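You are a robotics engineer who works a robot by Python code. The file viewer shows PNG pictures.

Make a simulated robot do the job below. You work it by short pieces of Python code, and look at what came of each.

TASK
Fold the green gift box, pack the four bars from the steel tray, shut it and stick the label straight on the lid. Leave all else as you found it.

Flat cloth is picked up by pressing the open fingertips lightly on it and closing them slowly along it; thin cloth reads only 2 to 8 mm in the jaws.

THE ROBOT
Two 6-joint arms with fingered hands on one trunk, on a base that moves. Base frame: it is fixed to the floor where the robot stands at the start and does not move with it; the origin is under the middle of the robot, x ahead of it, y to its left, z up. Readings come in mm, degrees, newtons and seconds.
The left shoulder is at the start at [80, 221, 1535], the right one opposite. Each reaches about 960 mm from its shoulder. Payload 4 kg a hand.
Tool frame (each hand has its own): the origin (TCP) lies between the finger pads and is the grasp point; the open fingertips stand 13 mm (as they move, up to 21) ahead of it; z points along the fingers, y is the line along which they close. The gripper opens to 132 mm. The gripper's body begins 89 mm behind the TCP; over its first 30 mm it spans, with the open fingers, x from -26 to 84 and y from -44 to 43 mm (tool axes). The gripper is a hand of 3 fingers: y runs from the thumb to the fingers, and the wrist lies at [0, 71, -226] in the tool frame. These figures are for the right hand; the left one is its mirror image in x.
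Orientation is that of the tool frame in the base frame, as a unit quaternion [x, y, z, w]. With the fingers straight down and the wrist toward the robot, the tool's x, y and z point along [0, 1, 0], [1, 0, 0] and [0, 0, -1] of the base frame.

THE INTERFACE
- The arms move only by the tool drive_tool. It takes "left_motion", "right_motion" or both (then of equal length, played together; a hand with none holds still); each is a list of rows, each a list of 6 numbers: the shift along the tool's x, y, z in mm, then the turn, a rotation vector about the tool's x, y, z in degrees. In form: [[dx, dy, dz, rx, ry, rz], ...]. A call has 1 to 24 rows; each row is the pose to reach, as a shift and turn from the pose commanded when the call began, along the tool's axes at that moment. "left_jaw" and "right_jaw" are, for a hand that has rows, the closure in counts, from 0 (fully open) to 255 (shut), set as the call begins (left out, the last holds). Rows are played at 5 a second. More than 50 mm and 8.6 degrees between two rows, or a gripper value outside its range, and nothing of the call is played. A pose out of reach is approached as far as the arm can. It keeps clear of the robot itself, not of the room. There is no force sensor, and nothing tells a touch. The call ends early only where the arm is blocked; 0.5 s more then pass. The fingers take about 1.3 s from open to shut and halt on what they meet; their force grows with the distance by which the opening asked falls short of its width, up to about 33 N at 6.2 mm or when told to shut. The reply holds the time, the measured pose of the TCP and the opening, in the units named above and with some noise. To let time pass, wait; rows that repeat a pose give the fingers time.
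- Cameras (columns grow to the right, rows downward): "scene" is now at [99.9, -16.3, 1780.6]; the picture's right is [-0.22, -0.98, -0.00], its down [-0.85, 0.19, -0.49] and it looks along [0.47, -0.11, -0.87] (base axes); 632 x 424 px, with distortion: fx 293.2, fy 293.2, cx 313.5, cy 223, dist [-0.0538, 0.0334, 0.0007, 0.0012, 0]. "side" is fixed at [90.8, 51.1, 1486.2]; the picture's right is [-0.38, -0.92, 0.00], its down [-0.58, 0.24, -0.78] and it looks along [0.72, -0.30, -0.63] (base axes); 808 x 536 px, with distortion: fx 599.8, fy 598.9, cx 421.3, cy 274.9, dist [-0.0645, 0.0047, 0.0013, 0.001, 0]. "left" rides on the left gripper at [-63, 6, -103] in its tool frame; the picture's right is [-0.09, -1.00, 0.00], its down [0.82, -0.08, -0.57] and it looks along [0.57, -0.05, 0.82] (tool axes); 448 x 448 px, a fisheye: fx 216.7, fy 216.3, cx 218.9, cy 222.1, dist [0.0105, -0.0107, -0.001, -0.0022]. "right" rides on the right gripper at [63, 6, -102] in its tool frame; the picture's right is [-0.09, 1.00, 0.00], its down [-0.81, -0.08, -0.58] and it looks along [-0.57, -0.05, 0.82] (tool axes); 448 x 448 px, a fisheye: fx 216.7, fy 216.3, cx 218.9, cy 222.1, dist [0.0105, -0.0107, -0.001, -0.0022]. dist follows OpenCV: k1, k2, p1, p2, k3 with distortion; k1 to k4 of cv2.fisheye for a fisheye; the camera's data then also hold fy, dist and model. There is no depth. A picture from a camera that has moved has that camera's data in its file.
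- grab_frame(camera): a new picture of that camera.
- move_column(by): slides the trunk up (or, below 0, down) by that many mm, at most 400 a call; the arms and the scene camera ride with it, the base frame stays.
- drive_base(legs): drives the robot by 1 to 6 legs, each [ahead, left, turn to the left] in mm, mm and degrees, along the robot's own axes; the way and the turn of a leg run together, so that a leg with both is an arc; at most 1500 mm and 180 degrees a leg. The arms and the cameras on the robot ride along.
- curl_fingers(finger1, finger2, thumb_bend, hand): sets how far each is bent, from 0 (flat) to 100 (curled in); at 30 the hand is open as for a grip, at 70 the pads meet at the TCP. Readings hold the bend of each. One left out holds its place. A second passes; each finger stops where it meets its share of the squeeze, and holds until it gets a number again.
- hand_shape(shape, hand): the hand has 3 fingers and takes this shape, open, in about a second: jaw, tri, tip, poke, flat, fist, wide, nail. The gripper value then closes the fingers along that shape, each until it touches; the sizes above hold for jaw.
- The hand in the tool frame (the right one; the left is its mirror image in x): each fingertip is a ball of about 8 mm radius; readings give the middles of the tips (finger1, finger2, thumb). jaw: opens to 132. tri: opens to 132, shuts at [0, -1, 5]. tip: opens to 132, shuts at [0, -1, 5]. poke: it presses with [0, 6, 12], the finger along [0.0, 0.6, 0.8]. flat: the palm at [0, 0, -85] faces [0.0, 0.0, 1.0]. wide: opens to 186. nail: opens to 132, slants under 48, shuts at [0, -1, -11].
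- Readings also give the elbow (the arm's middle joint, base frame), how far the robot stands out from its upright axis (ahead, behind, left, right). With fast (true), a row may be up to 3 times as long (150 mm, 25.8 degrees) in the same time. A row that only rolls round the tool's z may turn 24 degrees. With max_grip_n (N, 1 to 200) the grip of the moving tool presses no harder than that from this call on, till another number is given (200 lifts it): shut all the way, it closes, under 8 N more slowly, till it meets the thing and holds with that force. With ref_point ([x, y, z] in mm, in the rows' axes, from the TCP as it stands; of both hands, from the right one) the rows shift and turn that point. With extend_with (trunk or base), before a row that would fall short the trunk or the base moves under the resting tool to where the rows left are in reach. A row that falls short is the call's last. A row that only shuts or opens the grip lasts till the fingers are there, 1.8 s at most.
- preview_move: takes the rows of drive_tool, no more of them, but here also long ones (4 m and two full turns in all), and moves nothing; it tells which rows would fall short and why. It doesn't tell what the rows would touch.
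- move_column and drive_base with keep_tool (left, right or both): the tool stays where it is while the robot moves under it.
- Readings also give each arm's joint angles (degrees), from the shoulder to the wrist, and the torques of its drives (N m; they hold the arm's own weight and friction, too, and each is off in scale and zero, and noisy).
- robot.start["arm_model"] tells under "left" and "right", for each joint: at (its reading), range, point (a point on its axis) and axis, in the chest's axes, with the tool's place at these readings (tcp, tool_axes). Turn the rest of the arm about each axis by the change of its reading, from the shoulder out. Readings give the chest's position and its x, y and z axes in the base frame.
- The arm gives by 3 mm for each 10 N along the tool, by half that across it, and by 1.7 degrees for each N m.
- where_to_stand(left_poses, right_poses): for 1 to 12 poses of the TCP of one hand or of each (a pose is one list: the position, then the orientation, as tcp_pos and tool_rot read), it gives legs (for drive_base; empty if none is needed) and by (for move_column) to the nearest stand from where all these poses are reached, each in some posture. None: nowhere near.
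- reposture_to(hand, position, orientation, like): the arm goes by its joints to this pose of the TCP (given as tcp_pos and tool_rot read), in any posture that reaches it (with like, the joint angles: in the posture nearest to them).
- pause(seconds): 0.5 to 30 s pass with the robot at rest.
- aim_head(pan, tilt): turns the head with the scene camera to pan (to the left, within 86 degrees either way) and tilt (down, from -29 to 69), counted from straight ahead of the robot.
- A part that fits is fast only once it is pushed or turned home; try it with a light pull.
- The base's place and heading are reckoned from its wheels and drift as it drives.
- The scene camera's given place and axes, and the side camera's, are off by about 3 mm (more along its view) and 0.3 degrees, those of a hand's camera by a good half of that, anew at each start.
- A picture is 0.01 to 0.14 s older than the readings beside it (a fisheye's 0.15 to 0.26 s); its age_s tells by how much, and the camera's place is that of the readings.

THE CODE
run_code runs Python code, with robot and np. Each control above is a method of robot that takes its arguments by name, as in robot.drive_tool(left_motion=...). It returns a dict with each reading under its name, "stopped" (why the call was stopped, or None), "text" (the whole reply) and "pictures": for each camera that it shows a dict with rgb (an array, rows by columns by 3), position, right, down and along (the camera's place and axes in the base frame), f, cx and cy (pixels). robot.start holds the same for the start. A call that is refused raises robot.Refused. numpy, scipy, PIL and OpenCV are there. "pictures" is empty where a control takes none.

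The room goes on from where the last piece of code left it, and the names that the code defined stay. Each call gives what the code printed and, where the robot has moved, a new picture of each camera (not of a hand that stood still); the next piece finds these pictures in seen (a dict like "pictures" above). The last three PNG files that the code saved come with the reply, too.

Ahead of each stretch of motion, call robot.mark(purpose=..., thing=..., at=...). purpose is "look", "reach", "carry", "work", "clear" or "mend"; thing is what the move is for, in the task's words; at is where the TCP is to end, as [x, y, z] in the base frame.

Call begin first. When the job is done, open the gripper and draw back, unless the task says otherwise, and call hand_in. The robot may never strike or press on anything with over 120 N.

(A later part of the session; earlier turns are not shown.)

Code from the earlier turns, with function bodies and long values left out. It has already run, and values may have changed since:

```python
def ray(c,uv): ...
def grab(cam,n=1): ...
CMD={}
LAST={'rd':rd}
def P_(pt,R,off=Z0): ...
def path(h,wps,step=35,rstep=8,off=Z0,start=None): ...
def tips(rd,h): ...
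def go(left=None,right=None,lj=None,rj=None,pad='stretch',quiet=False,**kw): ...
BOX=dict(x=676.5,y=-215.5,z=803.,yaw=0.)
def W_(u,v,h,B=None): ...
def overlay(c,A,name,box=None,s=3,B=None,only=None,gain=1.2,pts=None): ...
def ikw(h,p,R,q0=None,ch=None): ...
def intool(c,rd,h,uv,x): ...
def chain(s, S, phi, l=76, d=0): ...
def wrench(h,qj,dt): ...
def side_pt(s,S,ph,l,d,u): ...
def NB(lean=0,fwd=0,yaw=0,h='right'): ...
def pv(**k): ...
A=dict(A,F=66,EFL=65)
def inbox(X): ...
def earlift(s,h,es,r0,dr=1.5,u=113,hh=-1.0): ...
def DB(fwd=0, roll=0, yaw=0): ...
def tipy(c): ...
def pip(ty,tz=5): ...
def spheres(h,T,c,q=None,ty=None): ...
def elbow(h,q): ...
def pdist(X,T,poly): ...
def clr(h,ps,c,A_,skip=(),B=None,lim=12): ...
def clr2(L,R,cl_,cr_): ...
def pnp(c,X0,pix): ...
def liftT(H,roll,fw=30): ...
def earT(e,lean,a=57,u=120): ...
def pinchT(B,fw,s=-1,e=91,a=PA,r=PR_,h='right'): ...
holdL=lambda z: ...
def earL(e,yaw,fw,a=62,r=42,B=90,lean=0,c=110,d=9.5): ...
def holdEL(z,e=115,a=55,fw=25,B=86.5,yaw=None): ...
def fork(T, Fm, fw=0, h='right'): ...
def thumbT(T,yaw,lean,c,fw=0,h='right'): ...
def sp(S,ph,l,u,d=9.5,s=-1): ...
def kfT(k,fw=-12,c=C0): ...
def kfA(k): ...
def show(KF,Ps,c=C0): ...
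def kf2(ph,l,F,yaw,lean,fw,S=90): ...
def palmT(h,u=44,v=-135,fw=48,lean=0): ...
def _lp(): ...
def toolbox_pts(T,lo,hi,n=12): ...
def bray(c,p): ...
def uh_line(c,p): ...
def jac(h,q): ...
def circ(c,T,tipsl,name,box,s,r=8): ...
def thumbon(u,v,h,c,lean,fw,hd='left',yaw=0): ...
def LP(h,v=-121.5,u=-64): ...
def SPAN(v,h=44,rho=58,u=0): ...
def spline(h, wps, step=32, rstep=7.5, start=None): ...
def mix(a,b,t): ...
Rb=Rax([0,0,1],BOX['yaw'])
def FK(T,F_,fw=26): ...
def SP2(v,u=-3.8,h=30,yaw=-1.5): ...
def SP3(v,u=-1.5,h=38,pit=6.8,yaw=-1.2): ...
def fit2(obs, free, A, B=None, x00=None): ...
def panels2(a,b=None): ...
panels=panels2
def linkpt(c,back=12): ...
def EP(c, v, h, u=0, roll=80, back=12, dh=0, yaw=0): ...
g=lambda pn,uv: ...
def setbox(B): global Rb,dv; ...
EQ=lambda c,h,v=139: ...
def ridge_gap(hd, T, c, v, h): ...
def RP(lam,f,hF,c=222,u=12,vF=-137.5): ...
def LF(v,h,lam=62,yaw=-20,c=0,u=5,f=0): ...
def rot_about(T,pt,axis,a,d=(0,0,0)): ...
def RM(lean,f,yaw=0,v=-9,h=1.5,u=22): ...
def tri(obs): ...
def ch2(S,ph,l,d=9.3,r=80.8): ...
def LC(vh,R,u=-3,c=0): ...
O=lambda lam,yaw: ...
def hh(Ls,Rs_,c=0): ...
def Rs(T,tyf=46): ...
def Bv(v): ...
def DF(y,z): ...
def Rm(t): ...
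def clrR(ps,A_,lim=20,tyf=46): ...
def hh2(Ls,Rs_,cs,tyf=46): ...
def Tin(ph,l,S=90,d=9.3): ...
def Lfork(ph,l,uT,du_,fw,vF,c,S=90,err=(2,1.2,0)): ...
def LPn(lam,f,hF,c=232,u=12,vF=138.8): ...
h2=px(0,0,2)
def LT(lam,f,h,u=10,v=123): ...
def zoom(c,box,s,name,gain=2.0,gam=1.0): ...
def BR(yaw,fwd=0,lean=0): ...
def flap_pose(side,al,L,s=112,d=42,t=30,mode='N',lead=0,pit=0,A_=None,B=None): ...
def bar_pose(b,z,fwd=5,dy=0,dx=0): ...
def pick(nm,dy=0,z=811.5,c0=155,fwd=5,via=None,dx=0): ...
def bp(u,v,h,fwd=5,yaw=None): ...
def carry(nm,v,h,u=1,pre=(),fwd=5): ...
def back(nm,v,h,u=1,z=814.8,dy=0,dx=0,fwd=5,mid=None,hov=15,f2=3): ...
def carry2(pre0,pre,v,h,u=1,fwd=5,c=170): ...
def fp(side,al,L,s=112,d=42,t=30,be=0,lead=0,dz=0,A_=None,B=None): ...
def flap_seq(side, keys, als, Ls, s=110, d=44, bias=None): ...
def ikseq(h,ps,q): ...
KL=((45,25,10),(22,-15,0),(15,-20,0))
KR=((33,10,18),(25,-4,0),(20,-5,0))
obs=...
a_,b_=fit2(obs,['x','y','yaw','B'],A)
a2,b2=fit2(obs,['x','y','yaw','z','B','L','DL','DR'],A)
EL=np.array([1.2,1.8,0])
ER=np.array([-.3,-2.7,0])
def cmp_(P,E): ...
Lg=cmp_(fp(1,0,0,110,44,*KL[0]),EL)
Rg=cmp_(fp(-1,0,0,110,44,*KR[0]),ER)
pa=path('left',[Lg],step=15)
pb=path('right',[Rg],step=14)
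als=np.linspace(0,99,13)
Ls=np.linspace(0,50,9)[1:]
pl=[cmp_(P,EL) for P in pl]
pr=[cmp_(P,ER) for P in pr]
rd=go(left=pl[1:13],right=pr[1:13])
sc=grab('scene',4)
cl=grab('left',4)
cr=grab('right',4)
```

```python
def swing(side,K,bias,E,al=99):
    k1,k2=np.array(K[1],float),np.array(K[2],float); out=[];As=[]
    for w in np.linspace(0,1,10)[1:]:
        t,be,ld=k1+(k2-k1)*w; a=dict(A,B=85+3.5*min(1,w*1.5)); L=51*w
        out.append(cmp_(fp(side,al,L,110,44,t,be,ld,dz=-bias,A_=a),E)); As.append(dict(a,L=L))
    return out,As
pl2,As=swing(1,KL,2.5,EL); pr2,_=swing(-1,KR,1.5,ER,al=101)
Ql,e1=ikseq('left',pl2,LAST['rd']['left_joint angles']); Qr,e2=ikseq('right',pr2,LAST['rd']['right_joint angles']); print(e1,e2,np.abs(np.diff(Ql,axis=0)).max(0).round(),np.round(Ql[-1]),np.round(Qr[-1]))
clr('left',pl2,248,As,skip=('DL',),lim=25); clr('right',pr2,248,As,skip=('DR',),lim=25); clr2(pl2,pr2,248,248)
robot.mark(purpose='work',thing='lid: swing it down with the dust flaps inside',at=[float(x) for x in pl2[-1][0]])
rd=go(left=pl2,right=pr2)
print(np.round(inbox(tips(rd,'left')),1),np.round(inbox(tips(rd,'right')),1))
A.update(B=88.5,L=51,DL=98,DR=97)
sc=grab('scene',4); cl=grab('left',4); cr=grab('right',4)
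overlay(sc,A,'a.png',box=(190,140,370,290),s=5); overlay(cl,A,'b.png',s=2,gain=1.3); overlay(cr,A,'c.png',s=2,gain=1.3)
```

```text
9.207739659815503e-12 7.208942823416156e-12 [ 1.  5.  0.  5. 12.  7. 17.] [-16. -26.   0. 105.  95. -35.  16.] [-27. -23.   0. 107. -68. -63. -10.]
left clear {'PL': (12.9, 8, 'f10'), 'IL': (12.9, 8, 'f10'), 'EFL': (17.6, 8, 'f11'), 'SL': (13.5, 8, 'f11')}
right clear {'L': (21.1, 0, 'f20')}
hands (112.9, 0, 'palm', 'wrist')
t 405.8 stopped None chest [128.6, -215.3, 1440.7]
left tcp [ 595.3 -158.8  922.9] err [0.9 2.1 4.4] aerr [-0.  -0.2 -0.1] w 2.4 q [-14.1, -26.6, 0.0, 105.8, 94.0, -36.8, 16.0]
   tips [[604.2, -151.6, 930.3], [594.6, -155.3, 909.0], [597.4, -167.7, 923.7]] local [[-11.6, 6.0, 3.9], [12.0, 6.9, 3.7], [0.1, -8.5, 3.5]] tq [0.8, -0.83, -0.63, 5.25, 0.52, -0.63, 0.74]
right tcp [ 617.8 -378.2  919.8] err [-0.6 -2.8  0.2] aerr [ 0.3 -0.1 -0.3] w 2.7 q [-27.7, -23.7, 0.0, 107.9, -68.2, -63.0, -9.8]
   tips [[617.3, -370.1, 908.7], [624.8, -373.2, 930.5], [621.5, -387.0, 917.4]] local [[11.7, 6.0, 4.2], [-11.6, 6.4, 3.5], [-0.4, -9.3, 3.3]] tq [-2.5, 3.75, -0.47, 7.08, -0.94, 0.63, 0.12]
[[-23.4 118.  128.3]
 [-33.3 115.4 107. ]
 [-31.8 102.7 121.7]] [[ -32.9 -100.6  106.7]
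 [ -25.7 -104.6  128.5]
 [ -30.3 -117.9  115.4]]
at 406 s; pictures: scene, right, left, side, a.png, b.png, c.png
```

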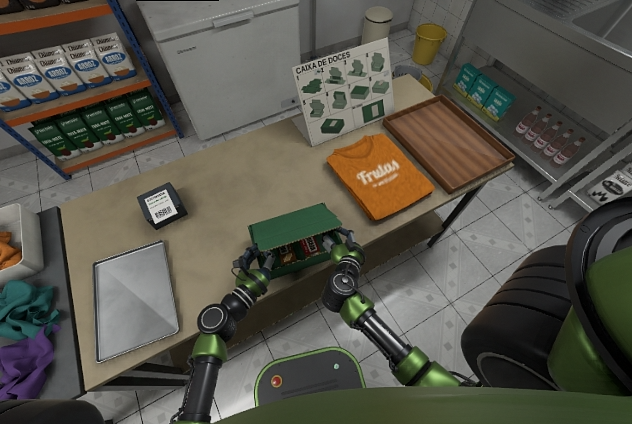

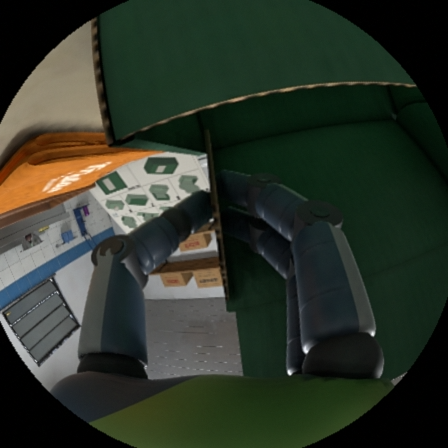

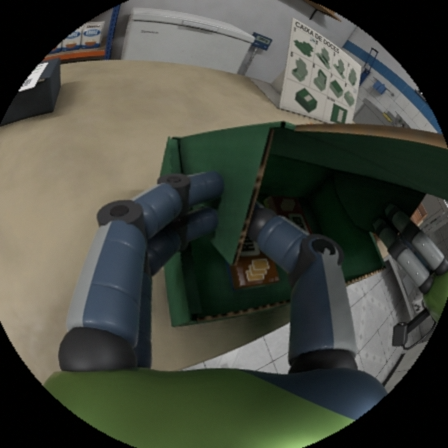

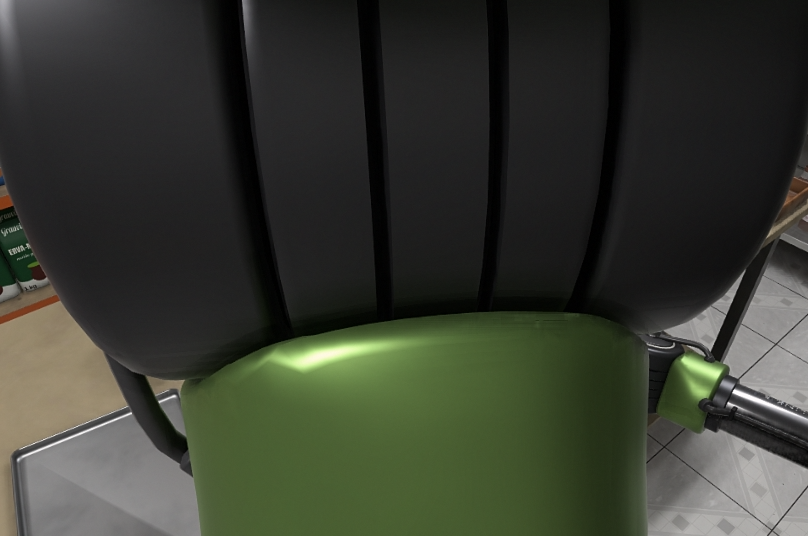

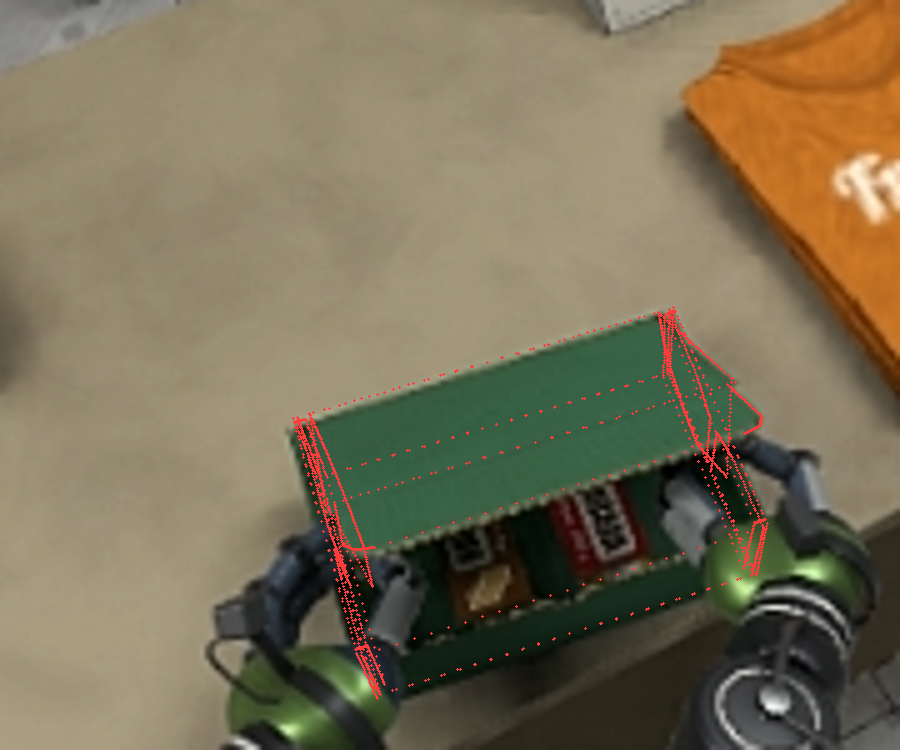

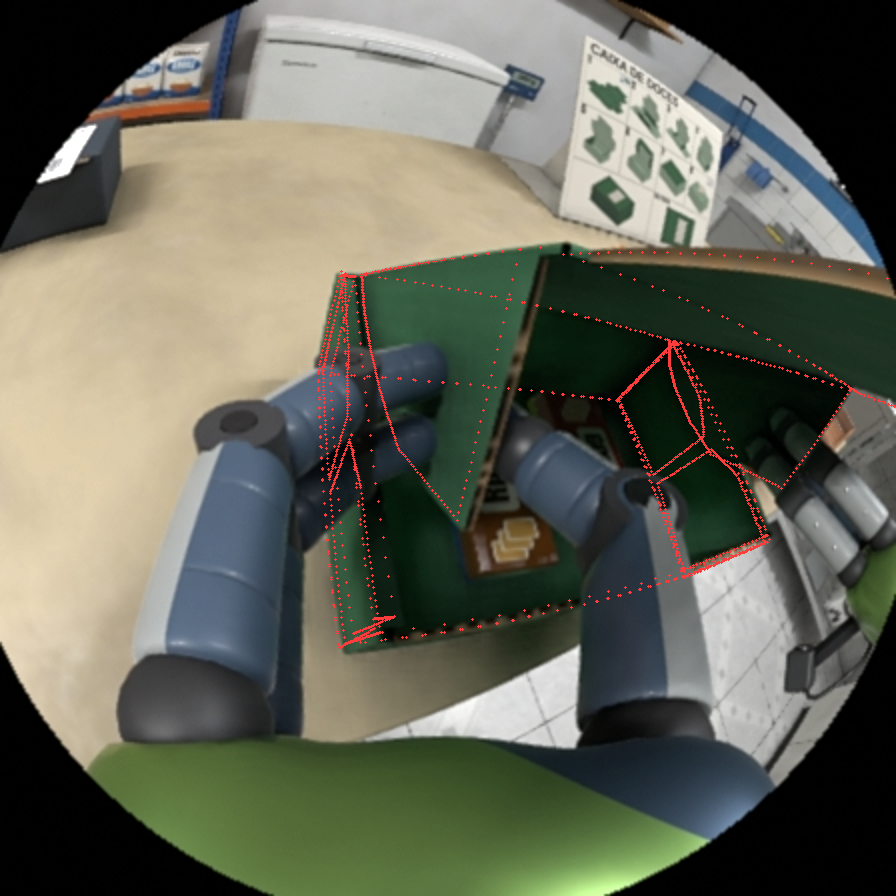

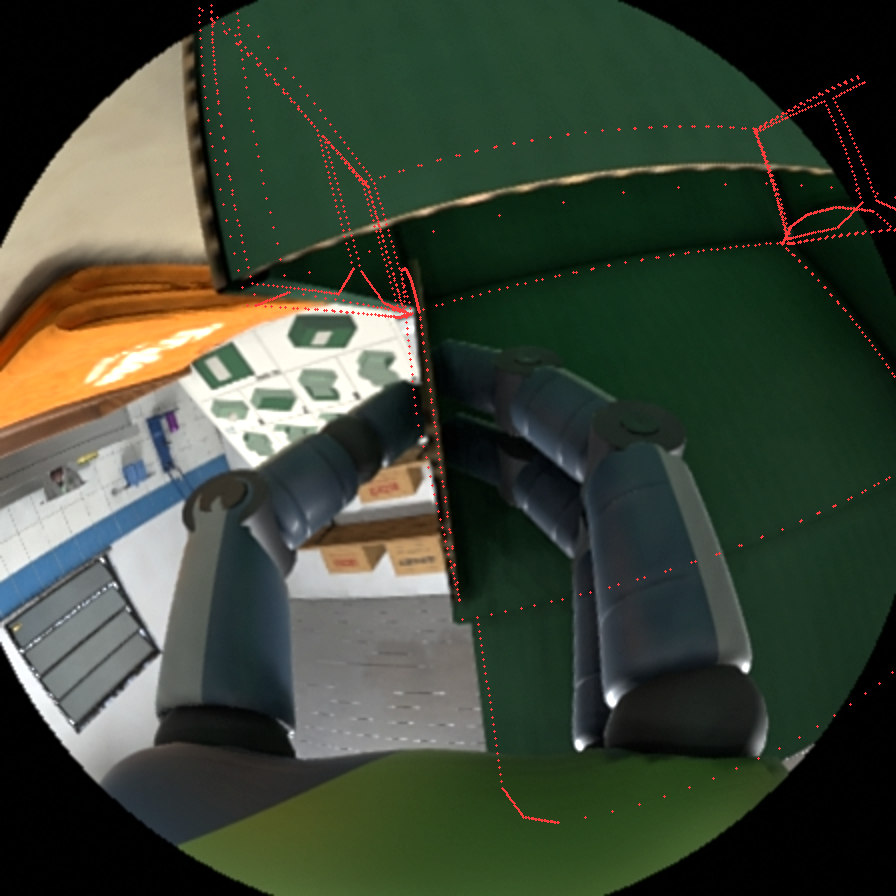

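```python
obs=[(cl,'DL',(288,186),h2(467,528)),(cl,'DL',(312,117),h2(546,257)),(cl,'SL',(82.5,208.3),h2(337,275)),(cl,'SL',(-82.5,208.3),h2(342,652)),(cl,'F',(-160,-122),h2(767,540)),(cl,'base',(79.5,-119),h2(618,400)),
     (cl,'L',(319,-117),h2(852,388)),(cl,'L',(319,117),h2(565,245)),(cr,'F',(-160,-125),h2(222,290)),(cr,'F',((-160,-125),(-160,125)),h2(600,177)),(cr,'F',((-160,-125),(-160,125)),h2(400,221)),(cr,'F',((-81,-125),(-160,-125)),h2(190,60)),(cr,'L',(319,-117),h2(455,622)),(cr,'T',((319,-112),(376,-112)),h2(485,740))]
a_,b_=fit2(obs,['x','y','yaw','B','L','DL','F'],A)
overlay(cl,a_,'b.png',s=2,gain=1.8,B=b_); overlay(cr,a_,'c.png',s=2,gain=1.8,B=b_)
```

```text
{'x': 635.5, 'y': -267.6, 'yaw': 6.7, 'B': 86.2, 'L': 52.8, 'DL': 98.5, 'F': 88.0} rms 2.87 max 12.3
at 406 s; pictures: b.png, c.png
```

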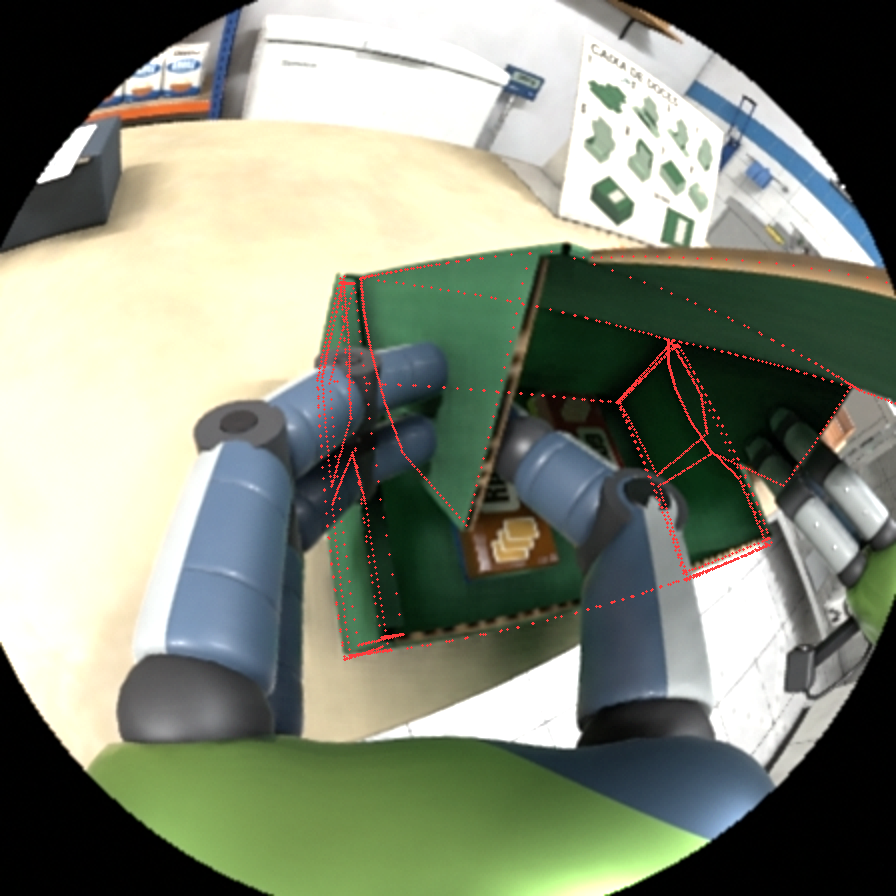

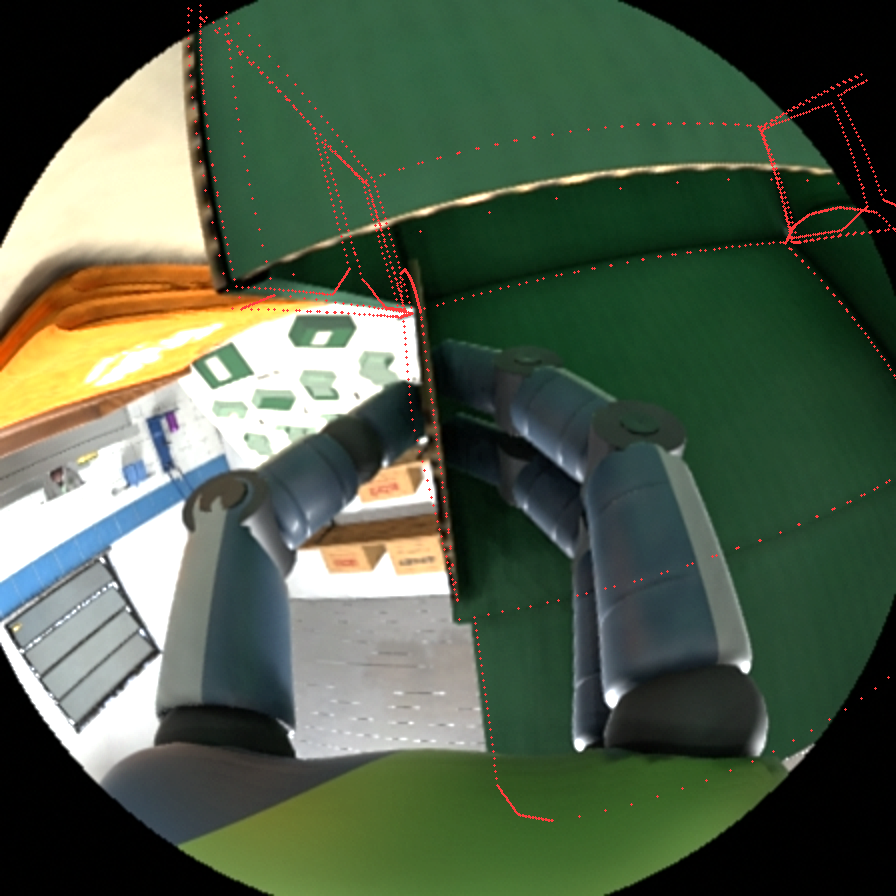

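```python
BOX.update(x=636.5,y=-267.3,yaw=6.5); setbox(BOX); du=Rb@np.array([1.,0,0]); A.update(B=86.5,L=52.5,DL=91,DR=91,T=0)
def tuckpt(L,tau,l,v,B=None,d=9.3):
    a=dict(A,L=L,T=tau); 
    if B is not None: a['B']=B
    T=panels(a,BOX)['T'][0]; return T[:3,:3]@[319+l,v,-d]+T[:3,3],a
def Rth(L,tau,l,fwd,v=-15,c=0,B=None,d=9.3,yaw=0):
    X,a=tuckpt(L,tau,l,v,B,d); return cmp_(P_(X,DB(fwd,0,yaw),[0,-tipy(c)-1,4]),ER),a
keys=[(52.5,0,60,40),(52.5,15,59,40),(52.5,30,58,41),(52.5,45,56,42),(52.5,60,54,43),(52.5,75,52,44),(52.5,90,50,45),(52.5,102,48,46),(54,110,47,47),(60,110,47,48),(65,110,47,49),(70,110,47,50)]
PT=[];AT=[]
for L,tau,l,f in keys:
    P,a=Rth(L,tau,l,f,B=86.5+2.5*min(1,tau/110)); PT.append(P); AT.append(a); print(L,tau,np.round(inbox(P[0]+P[1]@[0,-75,4])),np.round(inbox(np.asarray(panels(a,BOX)['T'][1])[3])))
Q,e=ikseq('right',PT,np.array([0,0,0,100,0,-90,80])); print(e,np.round(Q[::2]).astype(int).tolist()); clr('right',PT,0,AT,lim=25)
def Lback(h,v=18,du_=0,lean=12,fwd=0,yaw=-9.7): 
    R=NB(lean,fwd,yaw,'left'); return cmp_(P_(W_(93.5+du_,v,h),R,[6,0,5]),EL)
for yaw in(-9.7,9.7):
    P=Lback(58,yaw=yaw); print(yaw,np.round(inbox(P[0]+np.array([[12,35,5],[-12,35,5],[0,-36,4]])@P[1].T),1).tolist(),np.round(ikw('left',*P,q0=np.array([-10,20,0,70,30,-70,110]))[0]))
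```

```text
52.5 0 [[-73. -12. 230.]] [[-89. -97. 230.]]
52.5 15 [[-84. -12. 216.]] [[-100.  -97.  214.]]
52.5 30 [[-91. -12. 201.]] [[-107.  -97.  195.]]
52.5 45 [[-93. -12. 185.]] [[-109.  -97.  175.]]
52.5 60 [[-92. -12. 170.]] [[-106.  -97.  155.]]
52.5 75 [[-87. -12. 157.]] [[-98. -97. 138.]]
52.5 90 [[-79. -12. 146.]] [[-86. -97. 123.]]
52.5 102 [[-71. -12. 140.]] [[-74. -97. 114.]]
54 110 [[-67. -12. 132.]] [[-66. -97. 106.]]
60 110 [[-71. -12. 117.]] [[-68. -97.  90.]]
65 110 [[-74. -12. 103.]] [[-68. -97.  77.]]
70 110 [[-76. -12.  89.]] [[-67. -97.  64.]]
53.94310628179833 [[-24, -3, 0, 132, -1, -115, 17], [-26, -6, 0, 132, -1, -115, 18], [-26, -6, 0, 129, -1, -115, 18], [-26, -4, 0, 125, -2, -115, 18], [-25, -4, 0, 123, -2, -112, 18], [-26, -8, 0, 121, -3, -105, 19]]
right clear {'T': (-1.7, 11, 'th0'), 'F': (5.1, 11, 'th0')}
-9.7 [[80.4, 49.1, 50.7], [104.1, 53.1, 50.7], [103.9, -17.1, 66.5]] [-15.  21.   0.  70.  47. -66. 111.]
9.7 [[92.0, 51.1, 50.7], [115.6, 47.1, 50.7], [92.1, -19.2, 66.5]] [-13.  28.   0.  59.  52. -80.  94.]
at 406 s; pictures: none, as the robot has not moved
```

```python
keys=[(52.5,0,63,58,13),(52.5,15,61,57,10),(52.5,30,59,56,9.3),(52.5,45,57,55,9.3),(52.5,60,55,54,9.3),(52.5,75,53,53,9.3),(52.5,89,51,52,9.3),(53,101,49,51,9.3),(56,107,47,50,9.3),(61,107,47,50,9.3),(66,107,47,50,9.3),(70,107,46,50,9.3)]
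PT=[];AT=[]
for L,tau,l,f,d in keys:
    P,a=Rth(L,tau,l,f,v=-12,d=d); PT.append(P); AT.append(a)
Q,e=ikseq('right',PT,np.array([0,0,0,100,0,-90,20])); print(e,np.round(Q[::2]).astype(int).tolist()); clr('right',PT,0,AT,lim=25)
LB_=Lback(58,v=16,du_=-1.5+4,yaw=9.7,lean=14); print(np.round(inbox(LB_[0]+np.array([[12,35,5],[-12,35,5],[0,-36,4]])@LB_[1].T+EL),1).tolist())
L0=CMD['left']
w1=(L0[0]-L0[1][:,2]*42+Bv([0,6,6]),L0[1])
wp=[w1,(W_(-72,190,160),mix(L0,LB_,.2)),(W_(10,205,165),mix(L0,LB_,.55)),(W_(95,160,140),mix(L0,LB_,.88)),(LB_[0]+Bv([10,45,50]),LB_[1]),(LB_[0]+Bv([7,4,14]),LB_[1]),LB_]
pLb=[(L0[0]+Bv([0,2,3]),L0[1])]; pLb+=spline('left',wp,step=34,rstep=7.3,start=pLb[-1])
Q,e=ikseq('left',pLb,LAST['rd']['left_joint angles']); print(len(pLb),e,np.round(Q[::2]).astype(int).tolist()); clr('left',pLb[1:],150,A,lim=25); print(np.round(inbox(np.array([x[0] for x in pLb])))[::2])
clr2([LB_],PT,150,0); clr2(pLb,[CMD['right']],150,248)
```

```text
7.231049612242187 [[-30, -6, 0, 139, -8, -115, 18], [-30, -8, 0, 138, -7, -115, 20], [-29, -9, 0, 134, -6, -112, 20], [-28, -7, 0, 128, -4, -110, 19], [-27, -5, 0, 124, -3, -109, 18], [-27, -8, 0, 122, -3, -105, 19]]
right clear {'T': (-1.7, 10, 'th0'), 'F': (12.9, 11, 'th0')}
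[[95.8, 50.5, 49.5], [119.5, 46.4, 49.5], [96.1, -19.2, 67.7]]
15 5.314007255167356e-12 [[-14, -26, 0, 105, 94, -36, 17], [-4, -34, 0, 118, 82, -48, 30], [13, -28, 0, 125, 67, -75, 54], [11, -10, 0, 118, 60, -89, 76], [6, 8, 0, 99, 57, -96, 89], [0, 20, 0, 82, 55, -95, 94], [-8, 27, 0, 68, 54, -89, 97], [-13, 28, 0, 57, 54, -79, 92]]
left clear {'DL': (24.1, 0, 'th0'), 'B': (-1.0, 13, 'th1'), 'L': (-1.0, 13, 'th1')}
[[-30. 112. 120.]
 [-71. 153. 149.]
 [-59. 200. 162.]
 [  6. 205. 165.]
 [ 72. 181. 151.]
 [104. 133. 132.]
 [111.  60. 113.]
 [101.  15.  63.]]
hands (56.2, 11, 'body', 'f10')
hands (111.3, 0, 'th4', 'f14')
at 406 s; pictures: none, as the robot has not moved
```

```python
LB1=(LB_[0]+Bv([12,4,14]),LB_[1])
wp=[w1,(W_(-72,190,160),mix(L0,LB_,.2)),(W_(10,205,165),mix(L0,LB_,.55)),(W_(97,160,140),mix(L0,LB_,.88)),(LB_[0]+Bv([15,45,50]),LB_[1]),LB1]
pLb=[(L0[0]+Bv([0,1,4]),L0[1])]*2; pLb+=spline('left',wp,step=34,rstep=7.3,start=pLb[-1]); clr('left',pLb[2:],150,A,lim=25)
robot.mark(purpose='clear',thing='left dust flap: let go',at=[float(x) for x in w1[0]])
rd=go(left=pLb[:2],lj=185,quiet=True); print(rd['left_width'])
robot.mark(purpose='reach',thing='green gift box: steady it from behind',at=[float(x) for x in LB_[0]])
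rd=go(left=pLb[2:],lj=150)
sc=grab('scene',4); cl=grab('left',4); cr=grab('right',4)
overlay(sc,A,'a.png',box=(190,140,370,290),s=5); overlay(cl,A,'b.png',s=2,gain=1.3); overlay(cr,A,'c.png',s=2,gain=1.5)
```

```text
left clear {'DL': (24.2, 0, 'th0'), 'B': (12.0, 13, 'th0'), 'L': (12.0, 13, 'th0')}
36.5
t 410.7 stopped None chest [130.3, -216.2, 1440.5]
left tcp [ 748.1 -236.3  879. ] err [ 1.7 -0.2  0.1] aerr [-0.   0.1 -0.4] w 53.7 q [-12.0, 29.6, 0.0, 58.3, 53.9, -81.7, 93.5]
   tips [[761.8, -204.6, 865.5], [738.0, -203.7, 865.4], [746.2, -272.2, 883.9]] local [[-11.7, 34.8, 5.2], [12.1, 34.3, 5.5], [-0.3, -36.1, 4.0]] tq [1.46, 14.56, -0.59, 9.69, 1.03, -0.04, 0.18]
right tcp [ 618.  -378.7  920.4] err [-0.4 -3.3  0.8] aerr [ 0.1 -0.  -0.1] w 2.5 q [-27.8, -23.9, 0.0, 108.3, -68.2, -63.3, -10.0]
   tips [[616.8, -371.5, 908.6], [626.2, -371.9, 931.2], [621.8, -387.5, 918.0]] local [[12.4, 5.0, 3.7], [-11.9, 8.1, 4.8], [-0.4, -9.3, 3.3]] tq [-0.98, 2.77, -0.67, 4.78, -0.24, 0.46, -0.24]
at 411 s; pictures: scene, left, side, a.png, b.png, c.png
```

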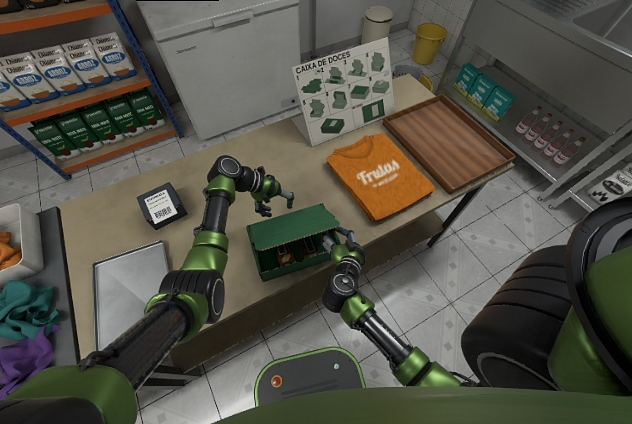

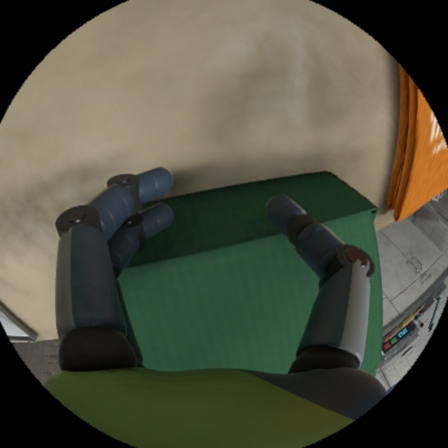

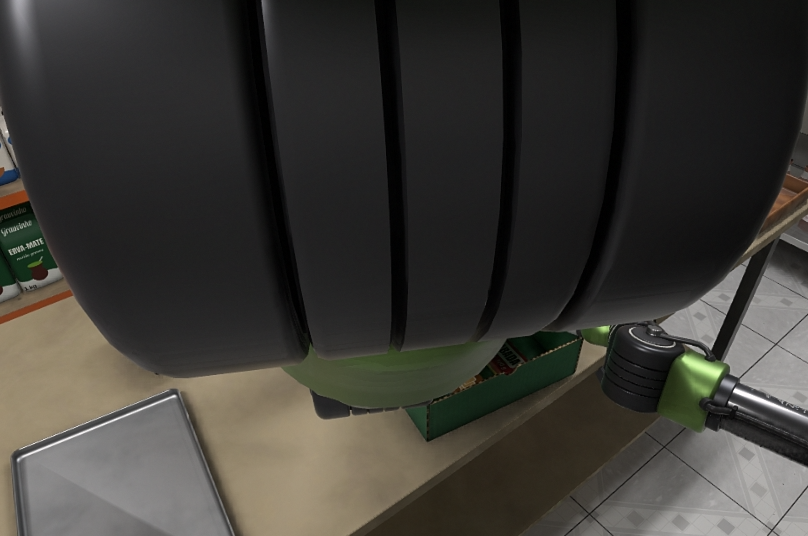

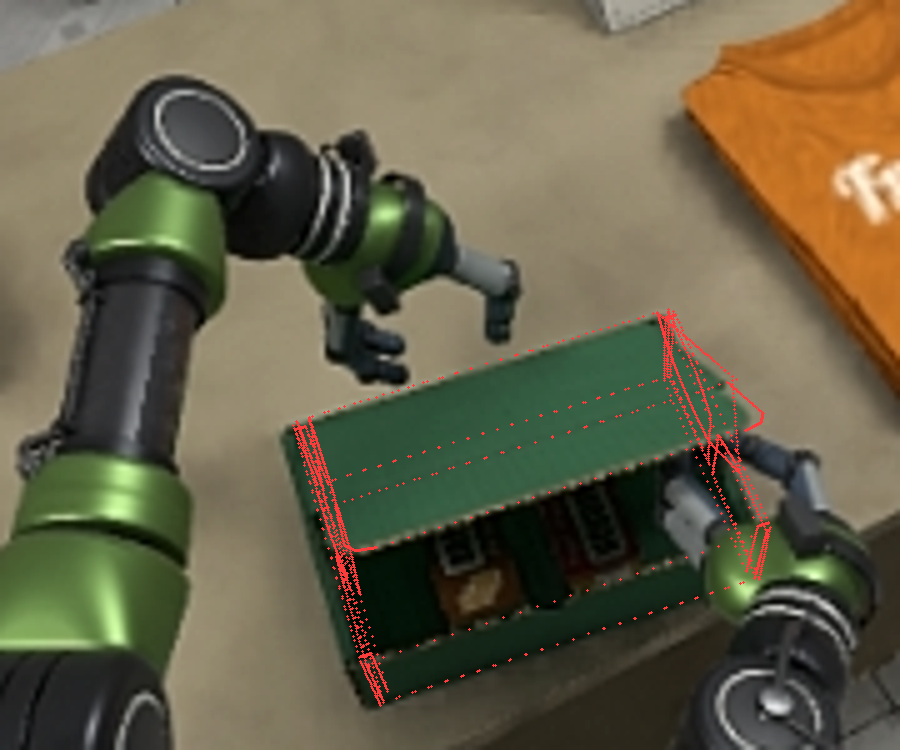

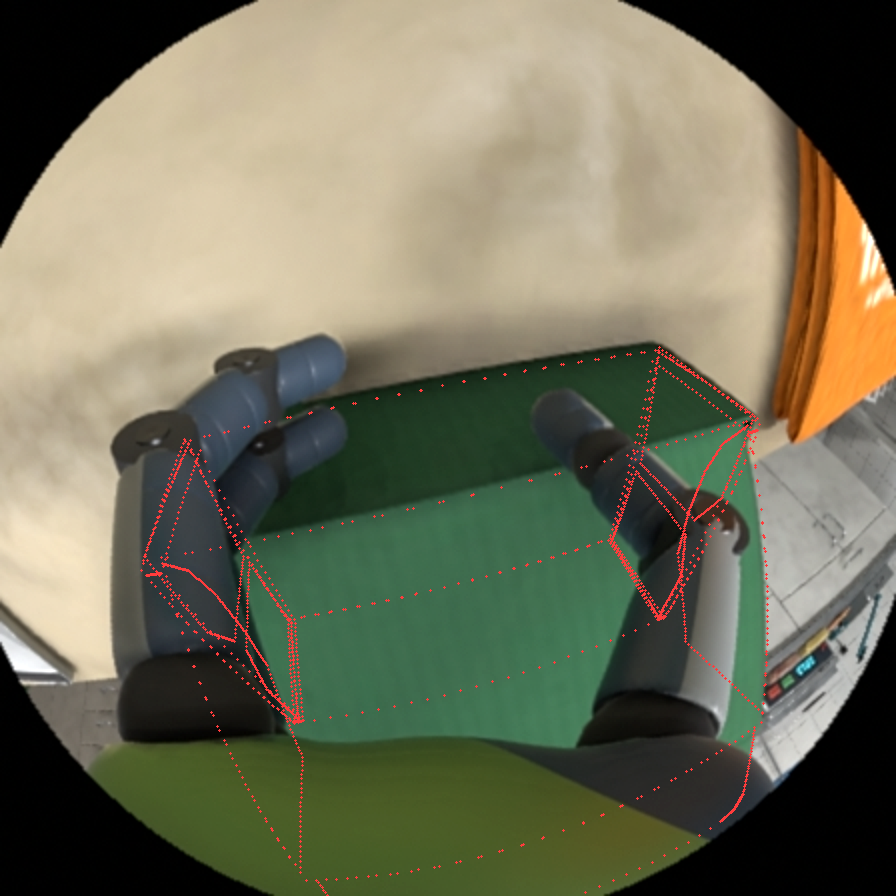

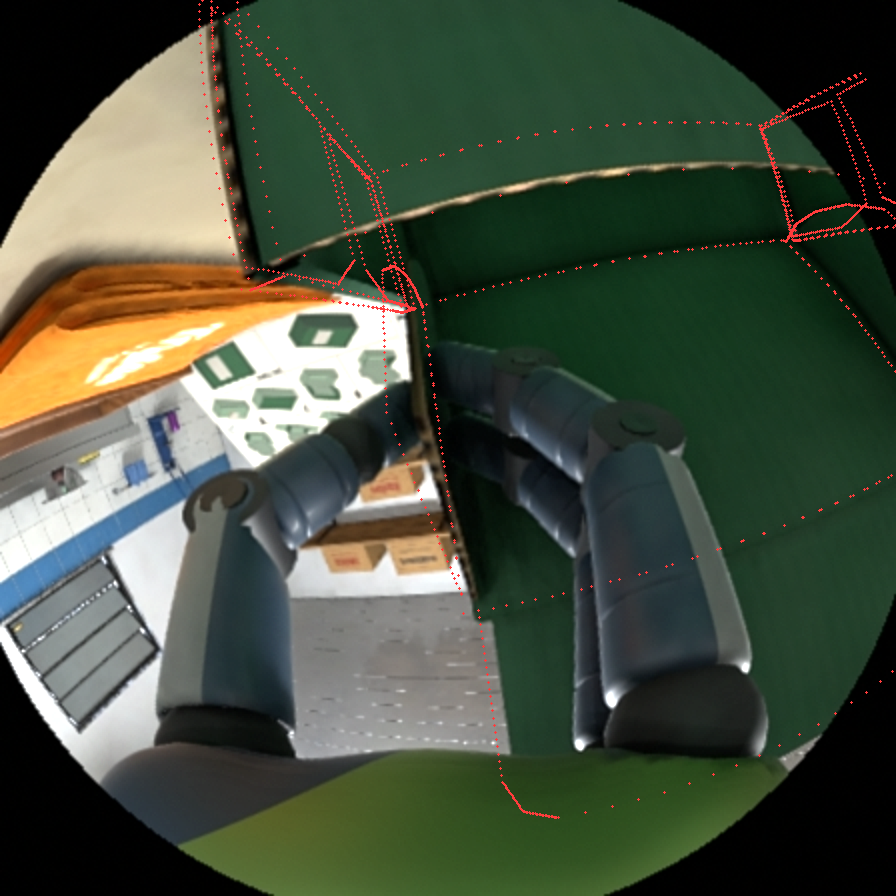

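```python
BOX.update(x=636.8,y=-263.6,yaw=6.5); setbox(BOX); du=Rb@np.array([1.,0,0]); A.update(B=86.8,L=52)
keys=[(52,0,63,62,14),(52.5,15,61,60,10),(52.5,30,59,58,9.3),(52.5,45,57,56,9.3),(52.5,60,55,54,9.3),(52.5,75,53,53,9.3),(52.5,89,51,52,9.3),(53,101,49,51,9.3),(56,107,47,50,9.3),(61,107,47,50,9.3),(66,107,47,50,9.3),(70,107,46,50,9.3)]
PT=[];AT=[]
for L,tau,l,f,d in keys:
    P,a=Rth(L,tau,l,f,v=-14,d=d); PT.append(P); AT.append(a)
print(ikseq('right',PT,np.array([0,0,0,100,0,-90,20]))[1])
R0=CMD['right']; Rh=Rth(52,0,58,65,v=-22,d=30)[0]
r1=(R0[0]-R0[1][:,2]*50+Bv([0,-4,4]),R0[1])
wp=[r1,(W_(-95,-180,165),mix(R0,Rh,.22)),(W_(-80,-195,245),mix(R0,Rh,.55)),(W_(-55,-150,318),mix(R0,Rh,.85)),Rh]
pR=[(R0[0]+Bv([0,0,1.5]),R0[1])]*2; pR+=spline('right',wp,step=34,rstep=7.3,start=pR[-1])
Q,e=ikseq('right',pR,LAST['rd']['right_joint angles']); print(len(pR),e,np.round(Q[::2]).astype(int).tolist(),np.round(Q[-1]))
cs=[185,185]+[max(0,185-39*(i+1)) for i in range(len(pR)-2)]
clr('right',pR[2:],cs[2:],A,lim=25); print(np.round(inbox(np.array([x[0] for x in pR])))[::2]); print(robot.start['arm_model']['right']['range'])
LB_=Lback(58,v=14,du_=4,yaw=9.7,lean=14); clr('left',[LB_],150,A,lim=10); clr2([LB_],pR,150,0)
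```

```text
5.537911495060667e-12
17 5.043058161128637 [[-28, -23, 0, 108, -68, -63, -10], [-32, -29, 0, 113, -68, -67, -9], [-18, -35, 0, 122, -57, -58, -14], [-5, -35, 0, 130, -37, -58, -27], [1, -31, 0, 138, -22, -72, -32], [2, -23, 0, 145, -13, -91, -28], [-4, -14, 0, 147, -7, -106, -14], [-15, -12, 0, 146, -8, -109, 0], [-30, -7, 0, 141, -10, -111, 17]] [ -30.   -7.    0.  141.  -10. -111.   17.]
right clear {'DR': (22.9, 0, 'th0'), 'T': (0.7, 4, 'f10')}
[[ -31. -109.  119.]
 [ -68. -110.  132.]
 [ -91. -156.  153.]
 [ -94. -186.  183.]
 [ -84. -194.  230.]
 [ -71. -186.  281.]
 [ -55. -150.  318.]
 [ -42.  -97.  318.]
 [ -29.  -19.  314.]]
[[-107.0, 107.0], [-66.0, 124.0], [0.0, 0.0], [2.0, 147.0], [-164.0, 164.0], [-115.0, 115.0], [-172.0, 172.0]]
left clear {'B': (0.9, 0, 'th1'), 'L': (0.9, 0, 'th1')}
hands (95.5, 0, 'th4', 'f20')
at 411 s; pictures: none, as the robot has not moved
```

```python
Rh=Rth(52,0,56,64,v=-24,d=30)[0]
wp=[r1,(W_(-84,-185,158),mix(R0,Rh,.2)),(W_(-45,-222,228),mix(R0,Rh,.5)),(W_(-14,-165,298),mix(R0,Rh,.82)),(W_(-18,-85,312),mix(R0,Rh,.96)),Rh]
pR=[(R0[0]+Bv([0,0,1.5]),R0[1])]*2; pR+=spline('right',wp,step=34,rstep=7.3,start=pR[-1])
Q,e=ikseq('right',pR,LAST['rd']['right_joint angles']); print(len(pR),e,Q.min(0).round(),Q.max(0).round())
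cs=[185,185]+[max(0,185-39*(i+1)) for i in range(len(pR)-2)]
clr('right',pR[2:],cs[2:],A,lim=25); clr('right',pR[2:],0,A,lim=25);clr('right',pR[2:],170,A,lim=25); print(np.round(inbox(np.array([x[0] for x in pR])))[::2]); clr2([LB_],pR,150,0)
```

```text
17 1.0777450679741911e-11 [ -32.  -34.    0.  108.  -68. -112.  -38.] [  6.  -6.   0. 141.  -6. -53.  17.]
right clear {'DR': (23.6, 0, 'th0'), 'L': (24.0, 2, 'f20'), 'T': (16.0, 4, 'f10')}
right clear {'L': (21.4, 2, 'f20'), 'T': (8.9, 3, 'f20')}
right clear {'DR': (18.3, 0, 'th0')}
[[ -31. -109.  119.]
 [ -70. -109.  133.]
 [ -83. -163.  151.]
 [ -74. -204.  180.]
 [ -46. -222.  226.]
 [ -25. -201.  271.]
 [ -13. -156.  301.]
 [ -18.  -88.  312.]
 [ -27.  -21.  312.]]
hands (95.5, 0, 'th4', 'f20')
at 411 s; pictures: none, as the robot has not moved
```

```python
pL=path('left',[(LB_[0]+Bv([4,0,2]),LB_[1]),LB_],step=8)
robot.mark(purpose='clear',thing='right dust flap: let go',at=[float(x) for x in r1[0]])
rd=go(right=pR[:2],left=pL[:2],rj=185,quiet=True); print(rd['right_width'])
robot.mark(purpose='reach',thing='tuck flap of the lid',at=[float(x) for x in PT[0][0]])
rd=go(right=pR[2:],left=pL[2:],rj=0,pad='hold')
sc=grab('scene',4); cl=grab('left',4); cr=grab('right',4)
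overlay(sc,A,'a.png',box=(190,140,370,290),s=5); overlay(cl,A,'b.png',s=2,gain=1.3); overlay(cr,A,'c.png',s=2,gain=1.3)
```

```text
31.1
t 415.5 stopped None chest [132.1, -215.4, 1439.4]
left tcp [ 740.5 -238.6  864.1] err [ 3.6  1.  -0.8] aerr [-0.   0.1 -0.4] w 53.7 q [-12.5, 28.0, 0.0, 58.5, 54.1, -80.4, 92.5]
   tips [[754.2, -206.9, 850.6], [730.4, -206.0, 850.5], [738.6, -274.5, 869.0]] local [[-11.7, 34.8, 5.2], [12.1, 34.3, 5.5], [-0.3, -36.1, 4.0]] tq [1.25, 14.29, -0.5, 9.38, 0.94, -0.14, 0.22]
right tcp [ 613.1 -291.3 1116. ] err [ 0.4 -3.5  1.8] aerr [-0.1 -0.1 -0.1] w 131.6 q [-28.9, -6.6, 0.0, 141.5, -9.7, -112.0, 16.7]
   tips [[648.5, -274.7, 1180.0], [651.4, -298.5, 1180.8], [584.0, -294.6, 1046.7]] local [[12.5, 73.8, 5.3], [-11.5, 74.6, 5.2], [0.0, -75.1, 4.0]] tq [-0.31, 7.53, -0.46, 5.14, -0.03, 0.41, -0.1]
at 416 s; pictures: scene, right, left, side, a.png, b.png, c.png
```

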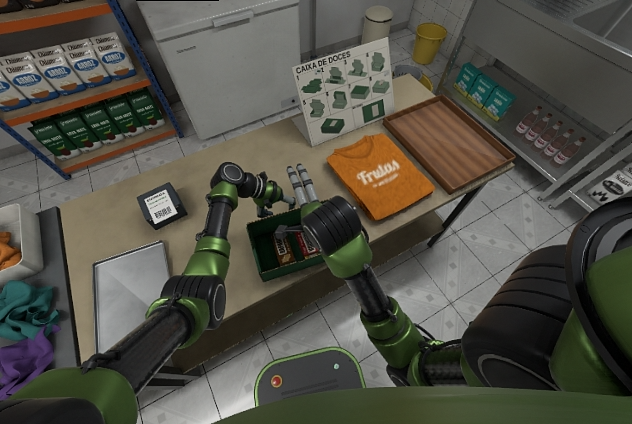

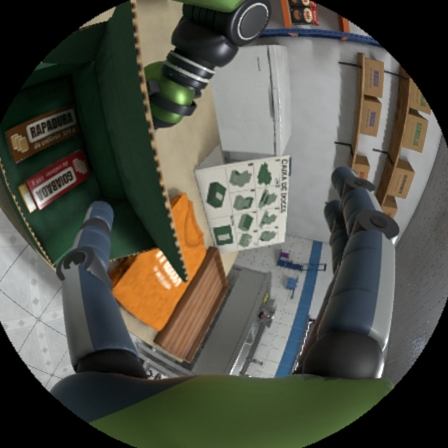

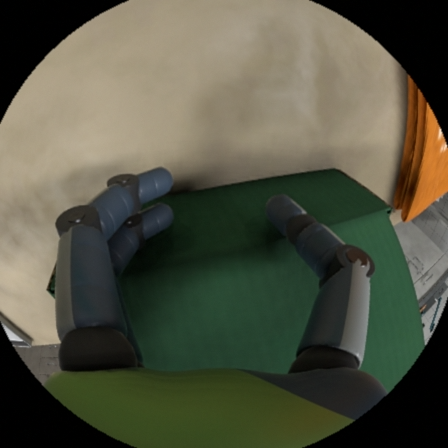

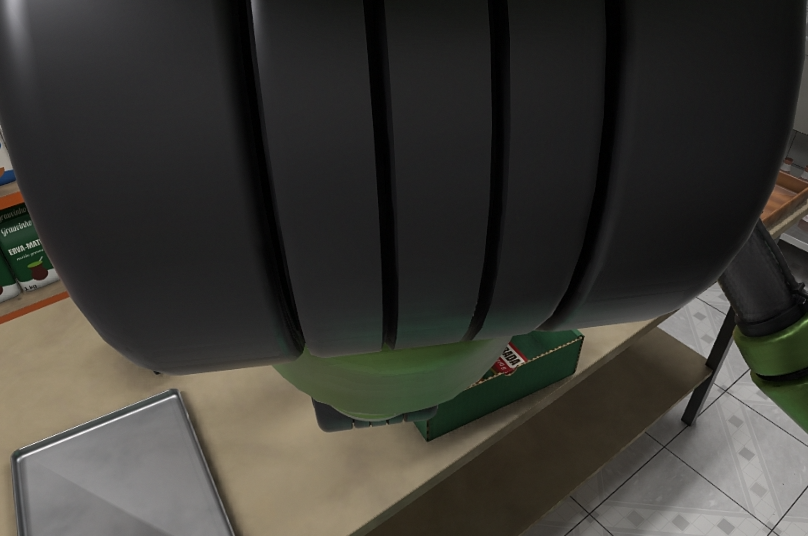

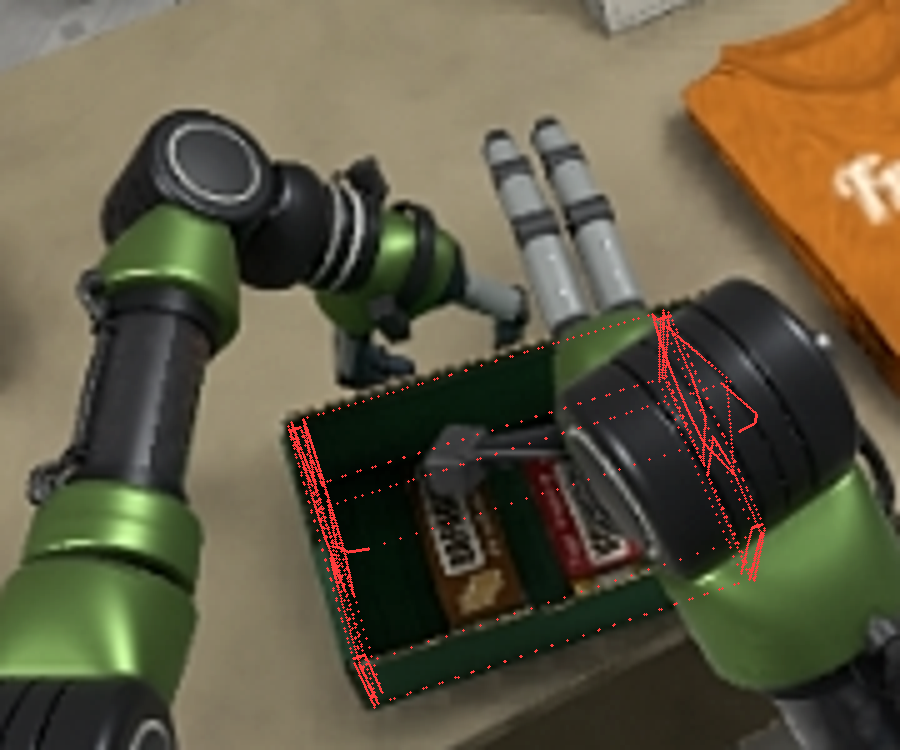

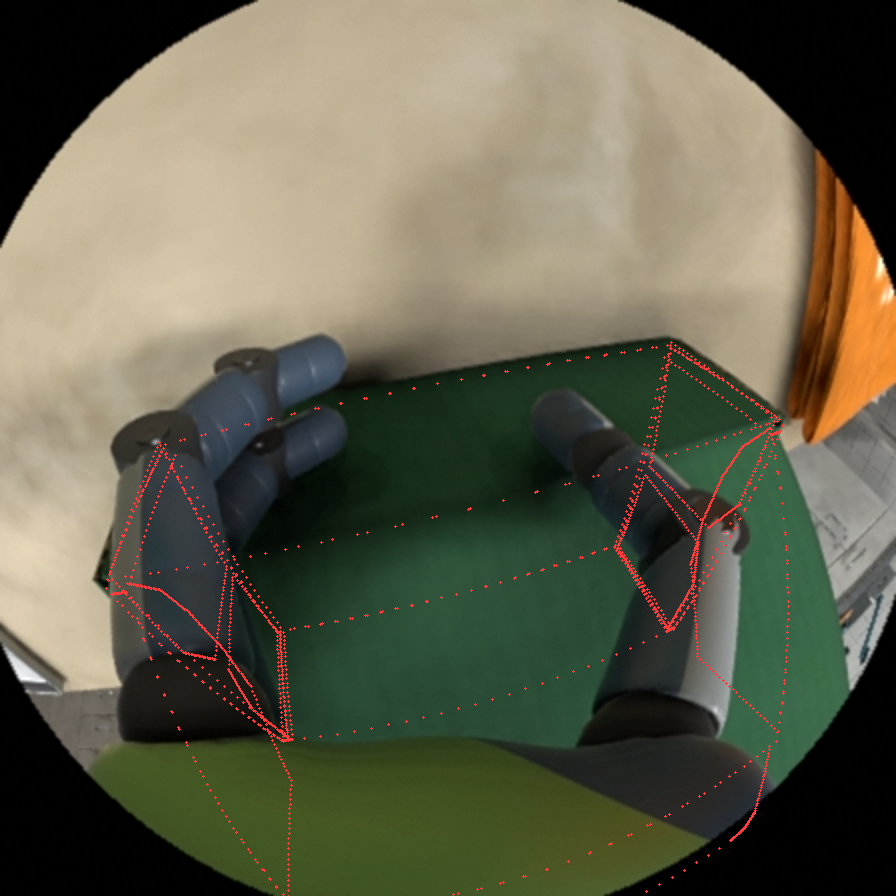

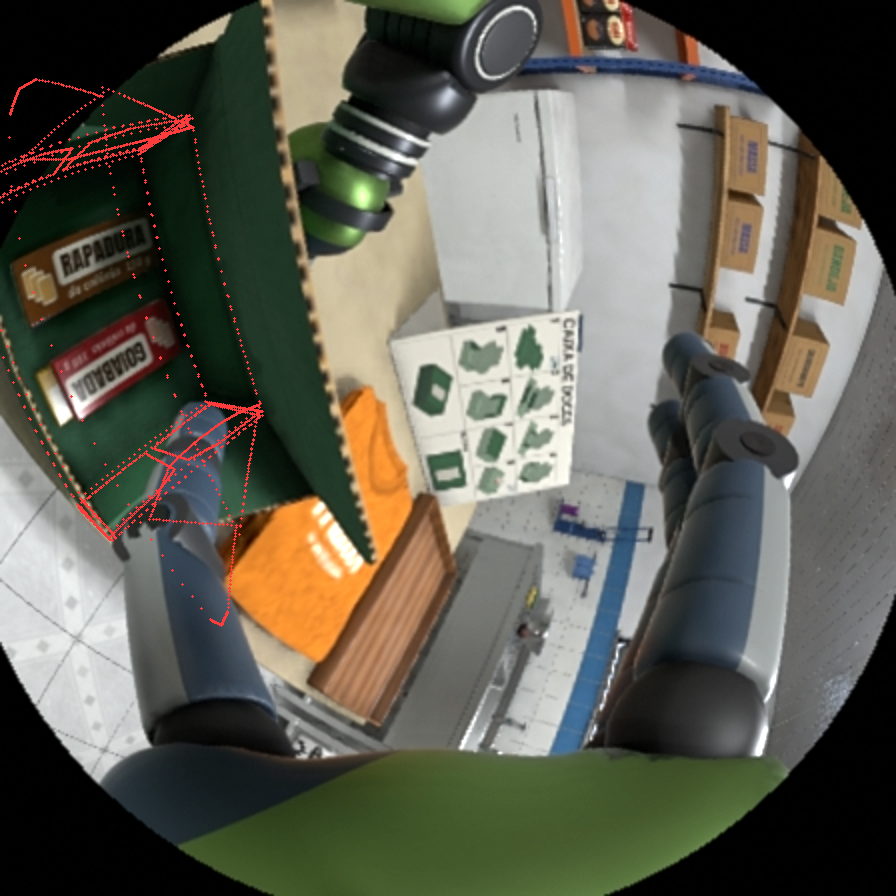

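```python
obs=[(cr,'T',((391,-97),(391,97)),h2(268,20)),(cr,'T',((391,-97),(391,97)),h2(303,260)),(cr,'T',((391,-97),(391,97)),h2(345,450)),(cr,'T',(387,-108),h2(372,562)),
     (cr,'DR',(312,-117),h2(310,495)),(cr,'L',(319,117),h2(217,43)),(cr,'DL',((312,117),(288,186)),h2(150,62)),(cl,'L',((160,-117),(319,-117)),h2(848,685))]
a_,b_=fit2(obs,['L','T'],A); a2,_=fit2(obs,['L','T','DL'],A)
cr=grab('right',8); sd=grab('side',4)
overlay(cr,a2,'c.png',s=2,gain=2.2,only=('L','T','DL','DR')); zoom(cr,(30,170,180,300),6,'a.png',2.5,.8); zoom(cr,(0,0,150,110),6,'b.png',2.5,.8)
```

```text
{'L': 34.2, 'T': -3.3} rms 2.87 max 7.5
{'L': 34.1, 'T': -3.0, 'DL': 73.7} rms 2.04 max 3.4
at 416 s; pictures: c.png, a.png, b.png
```

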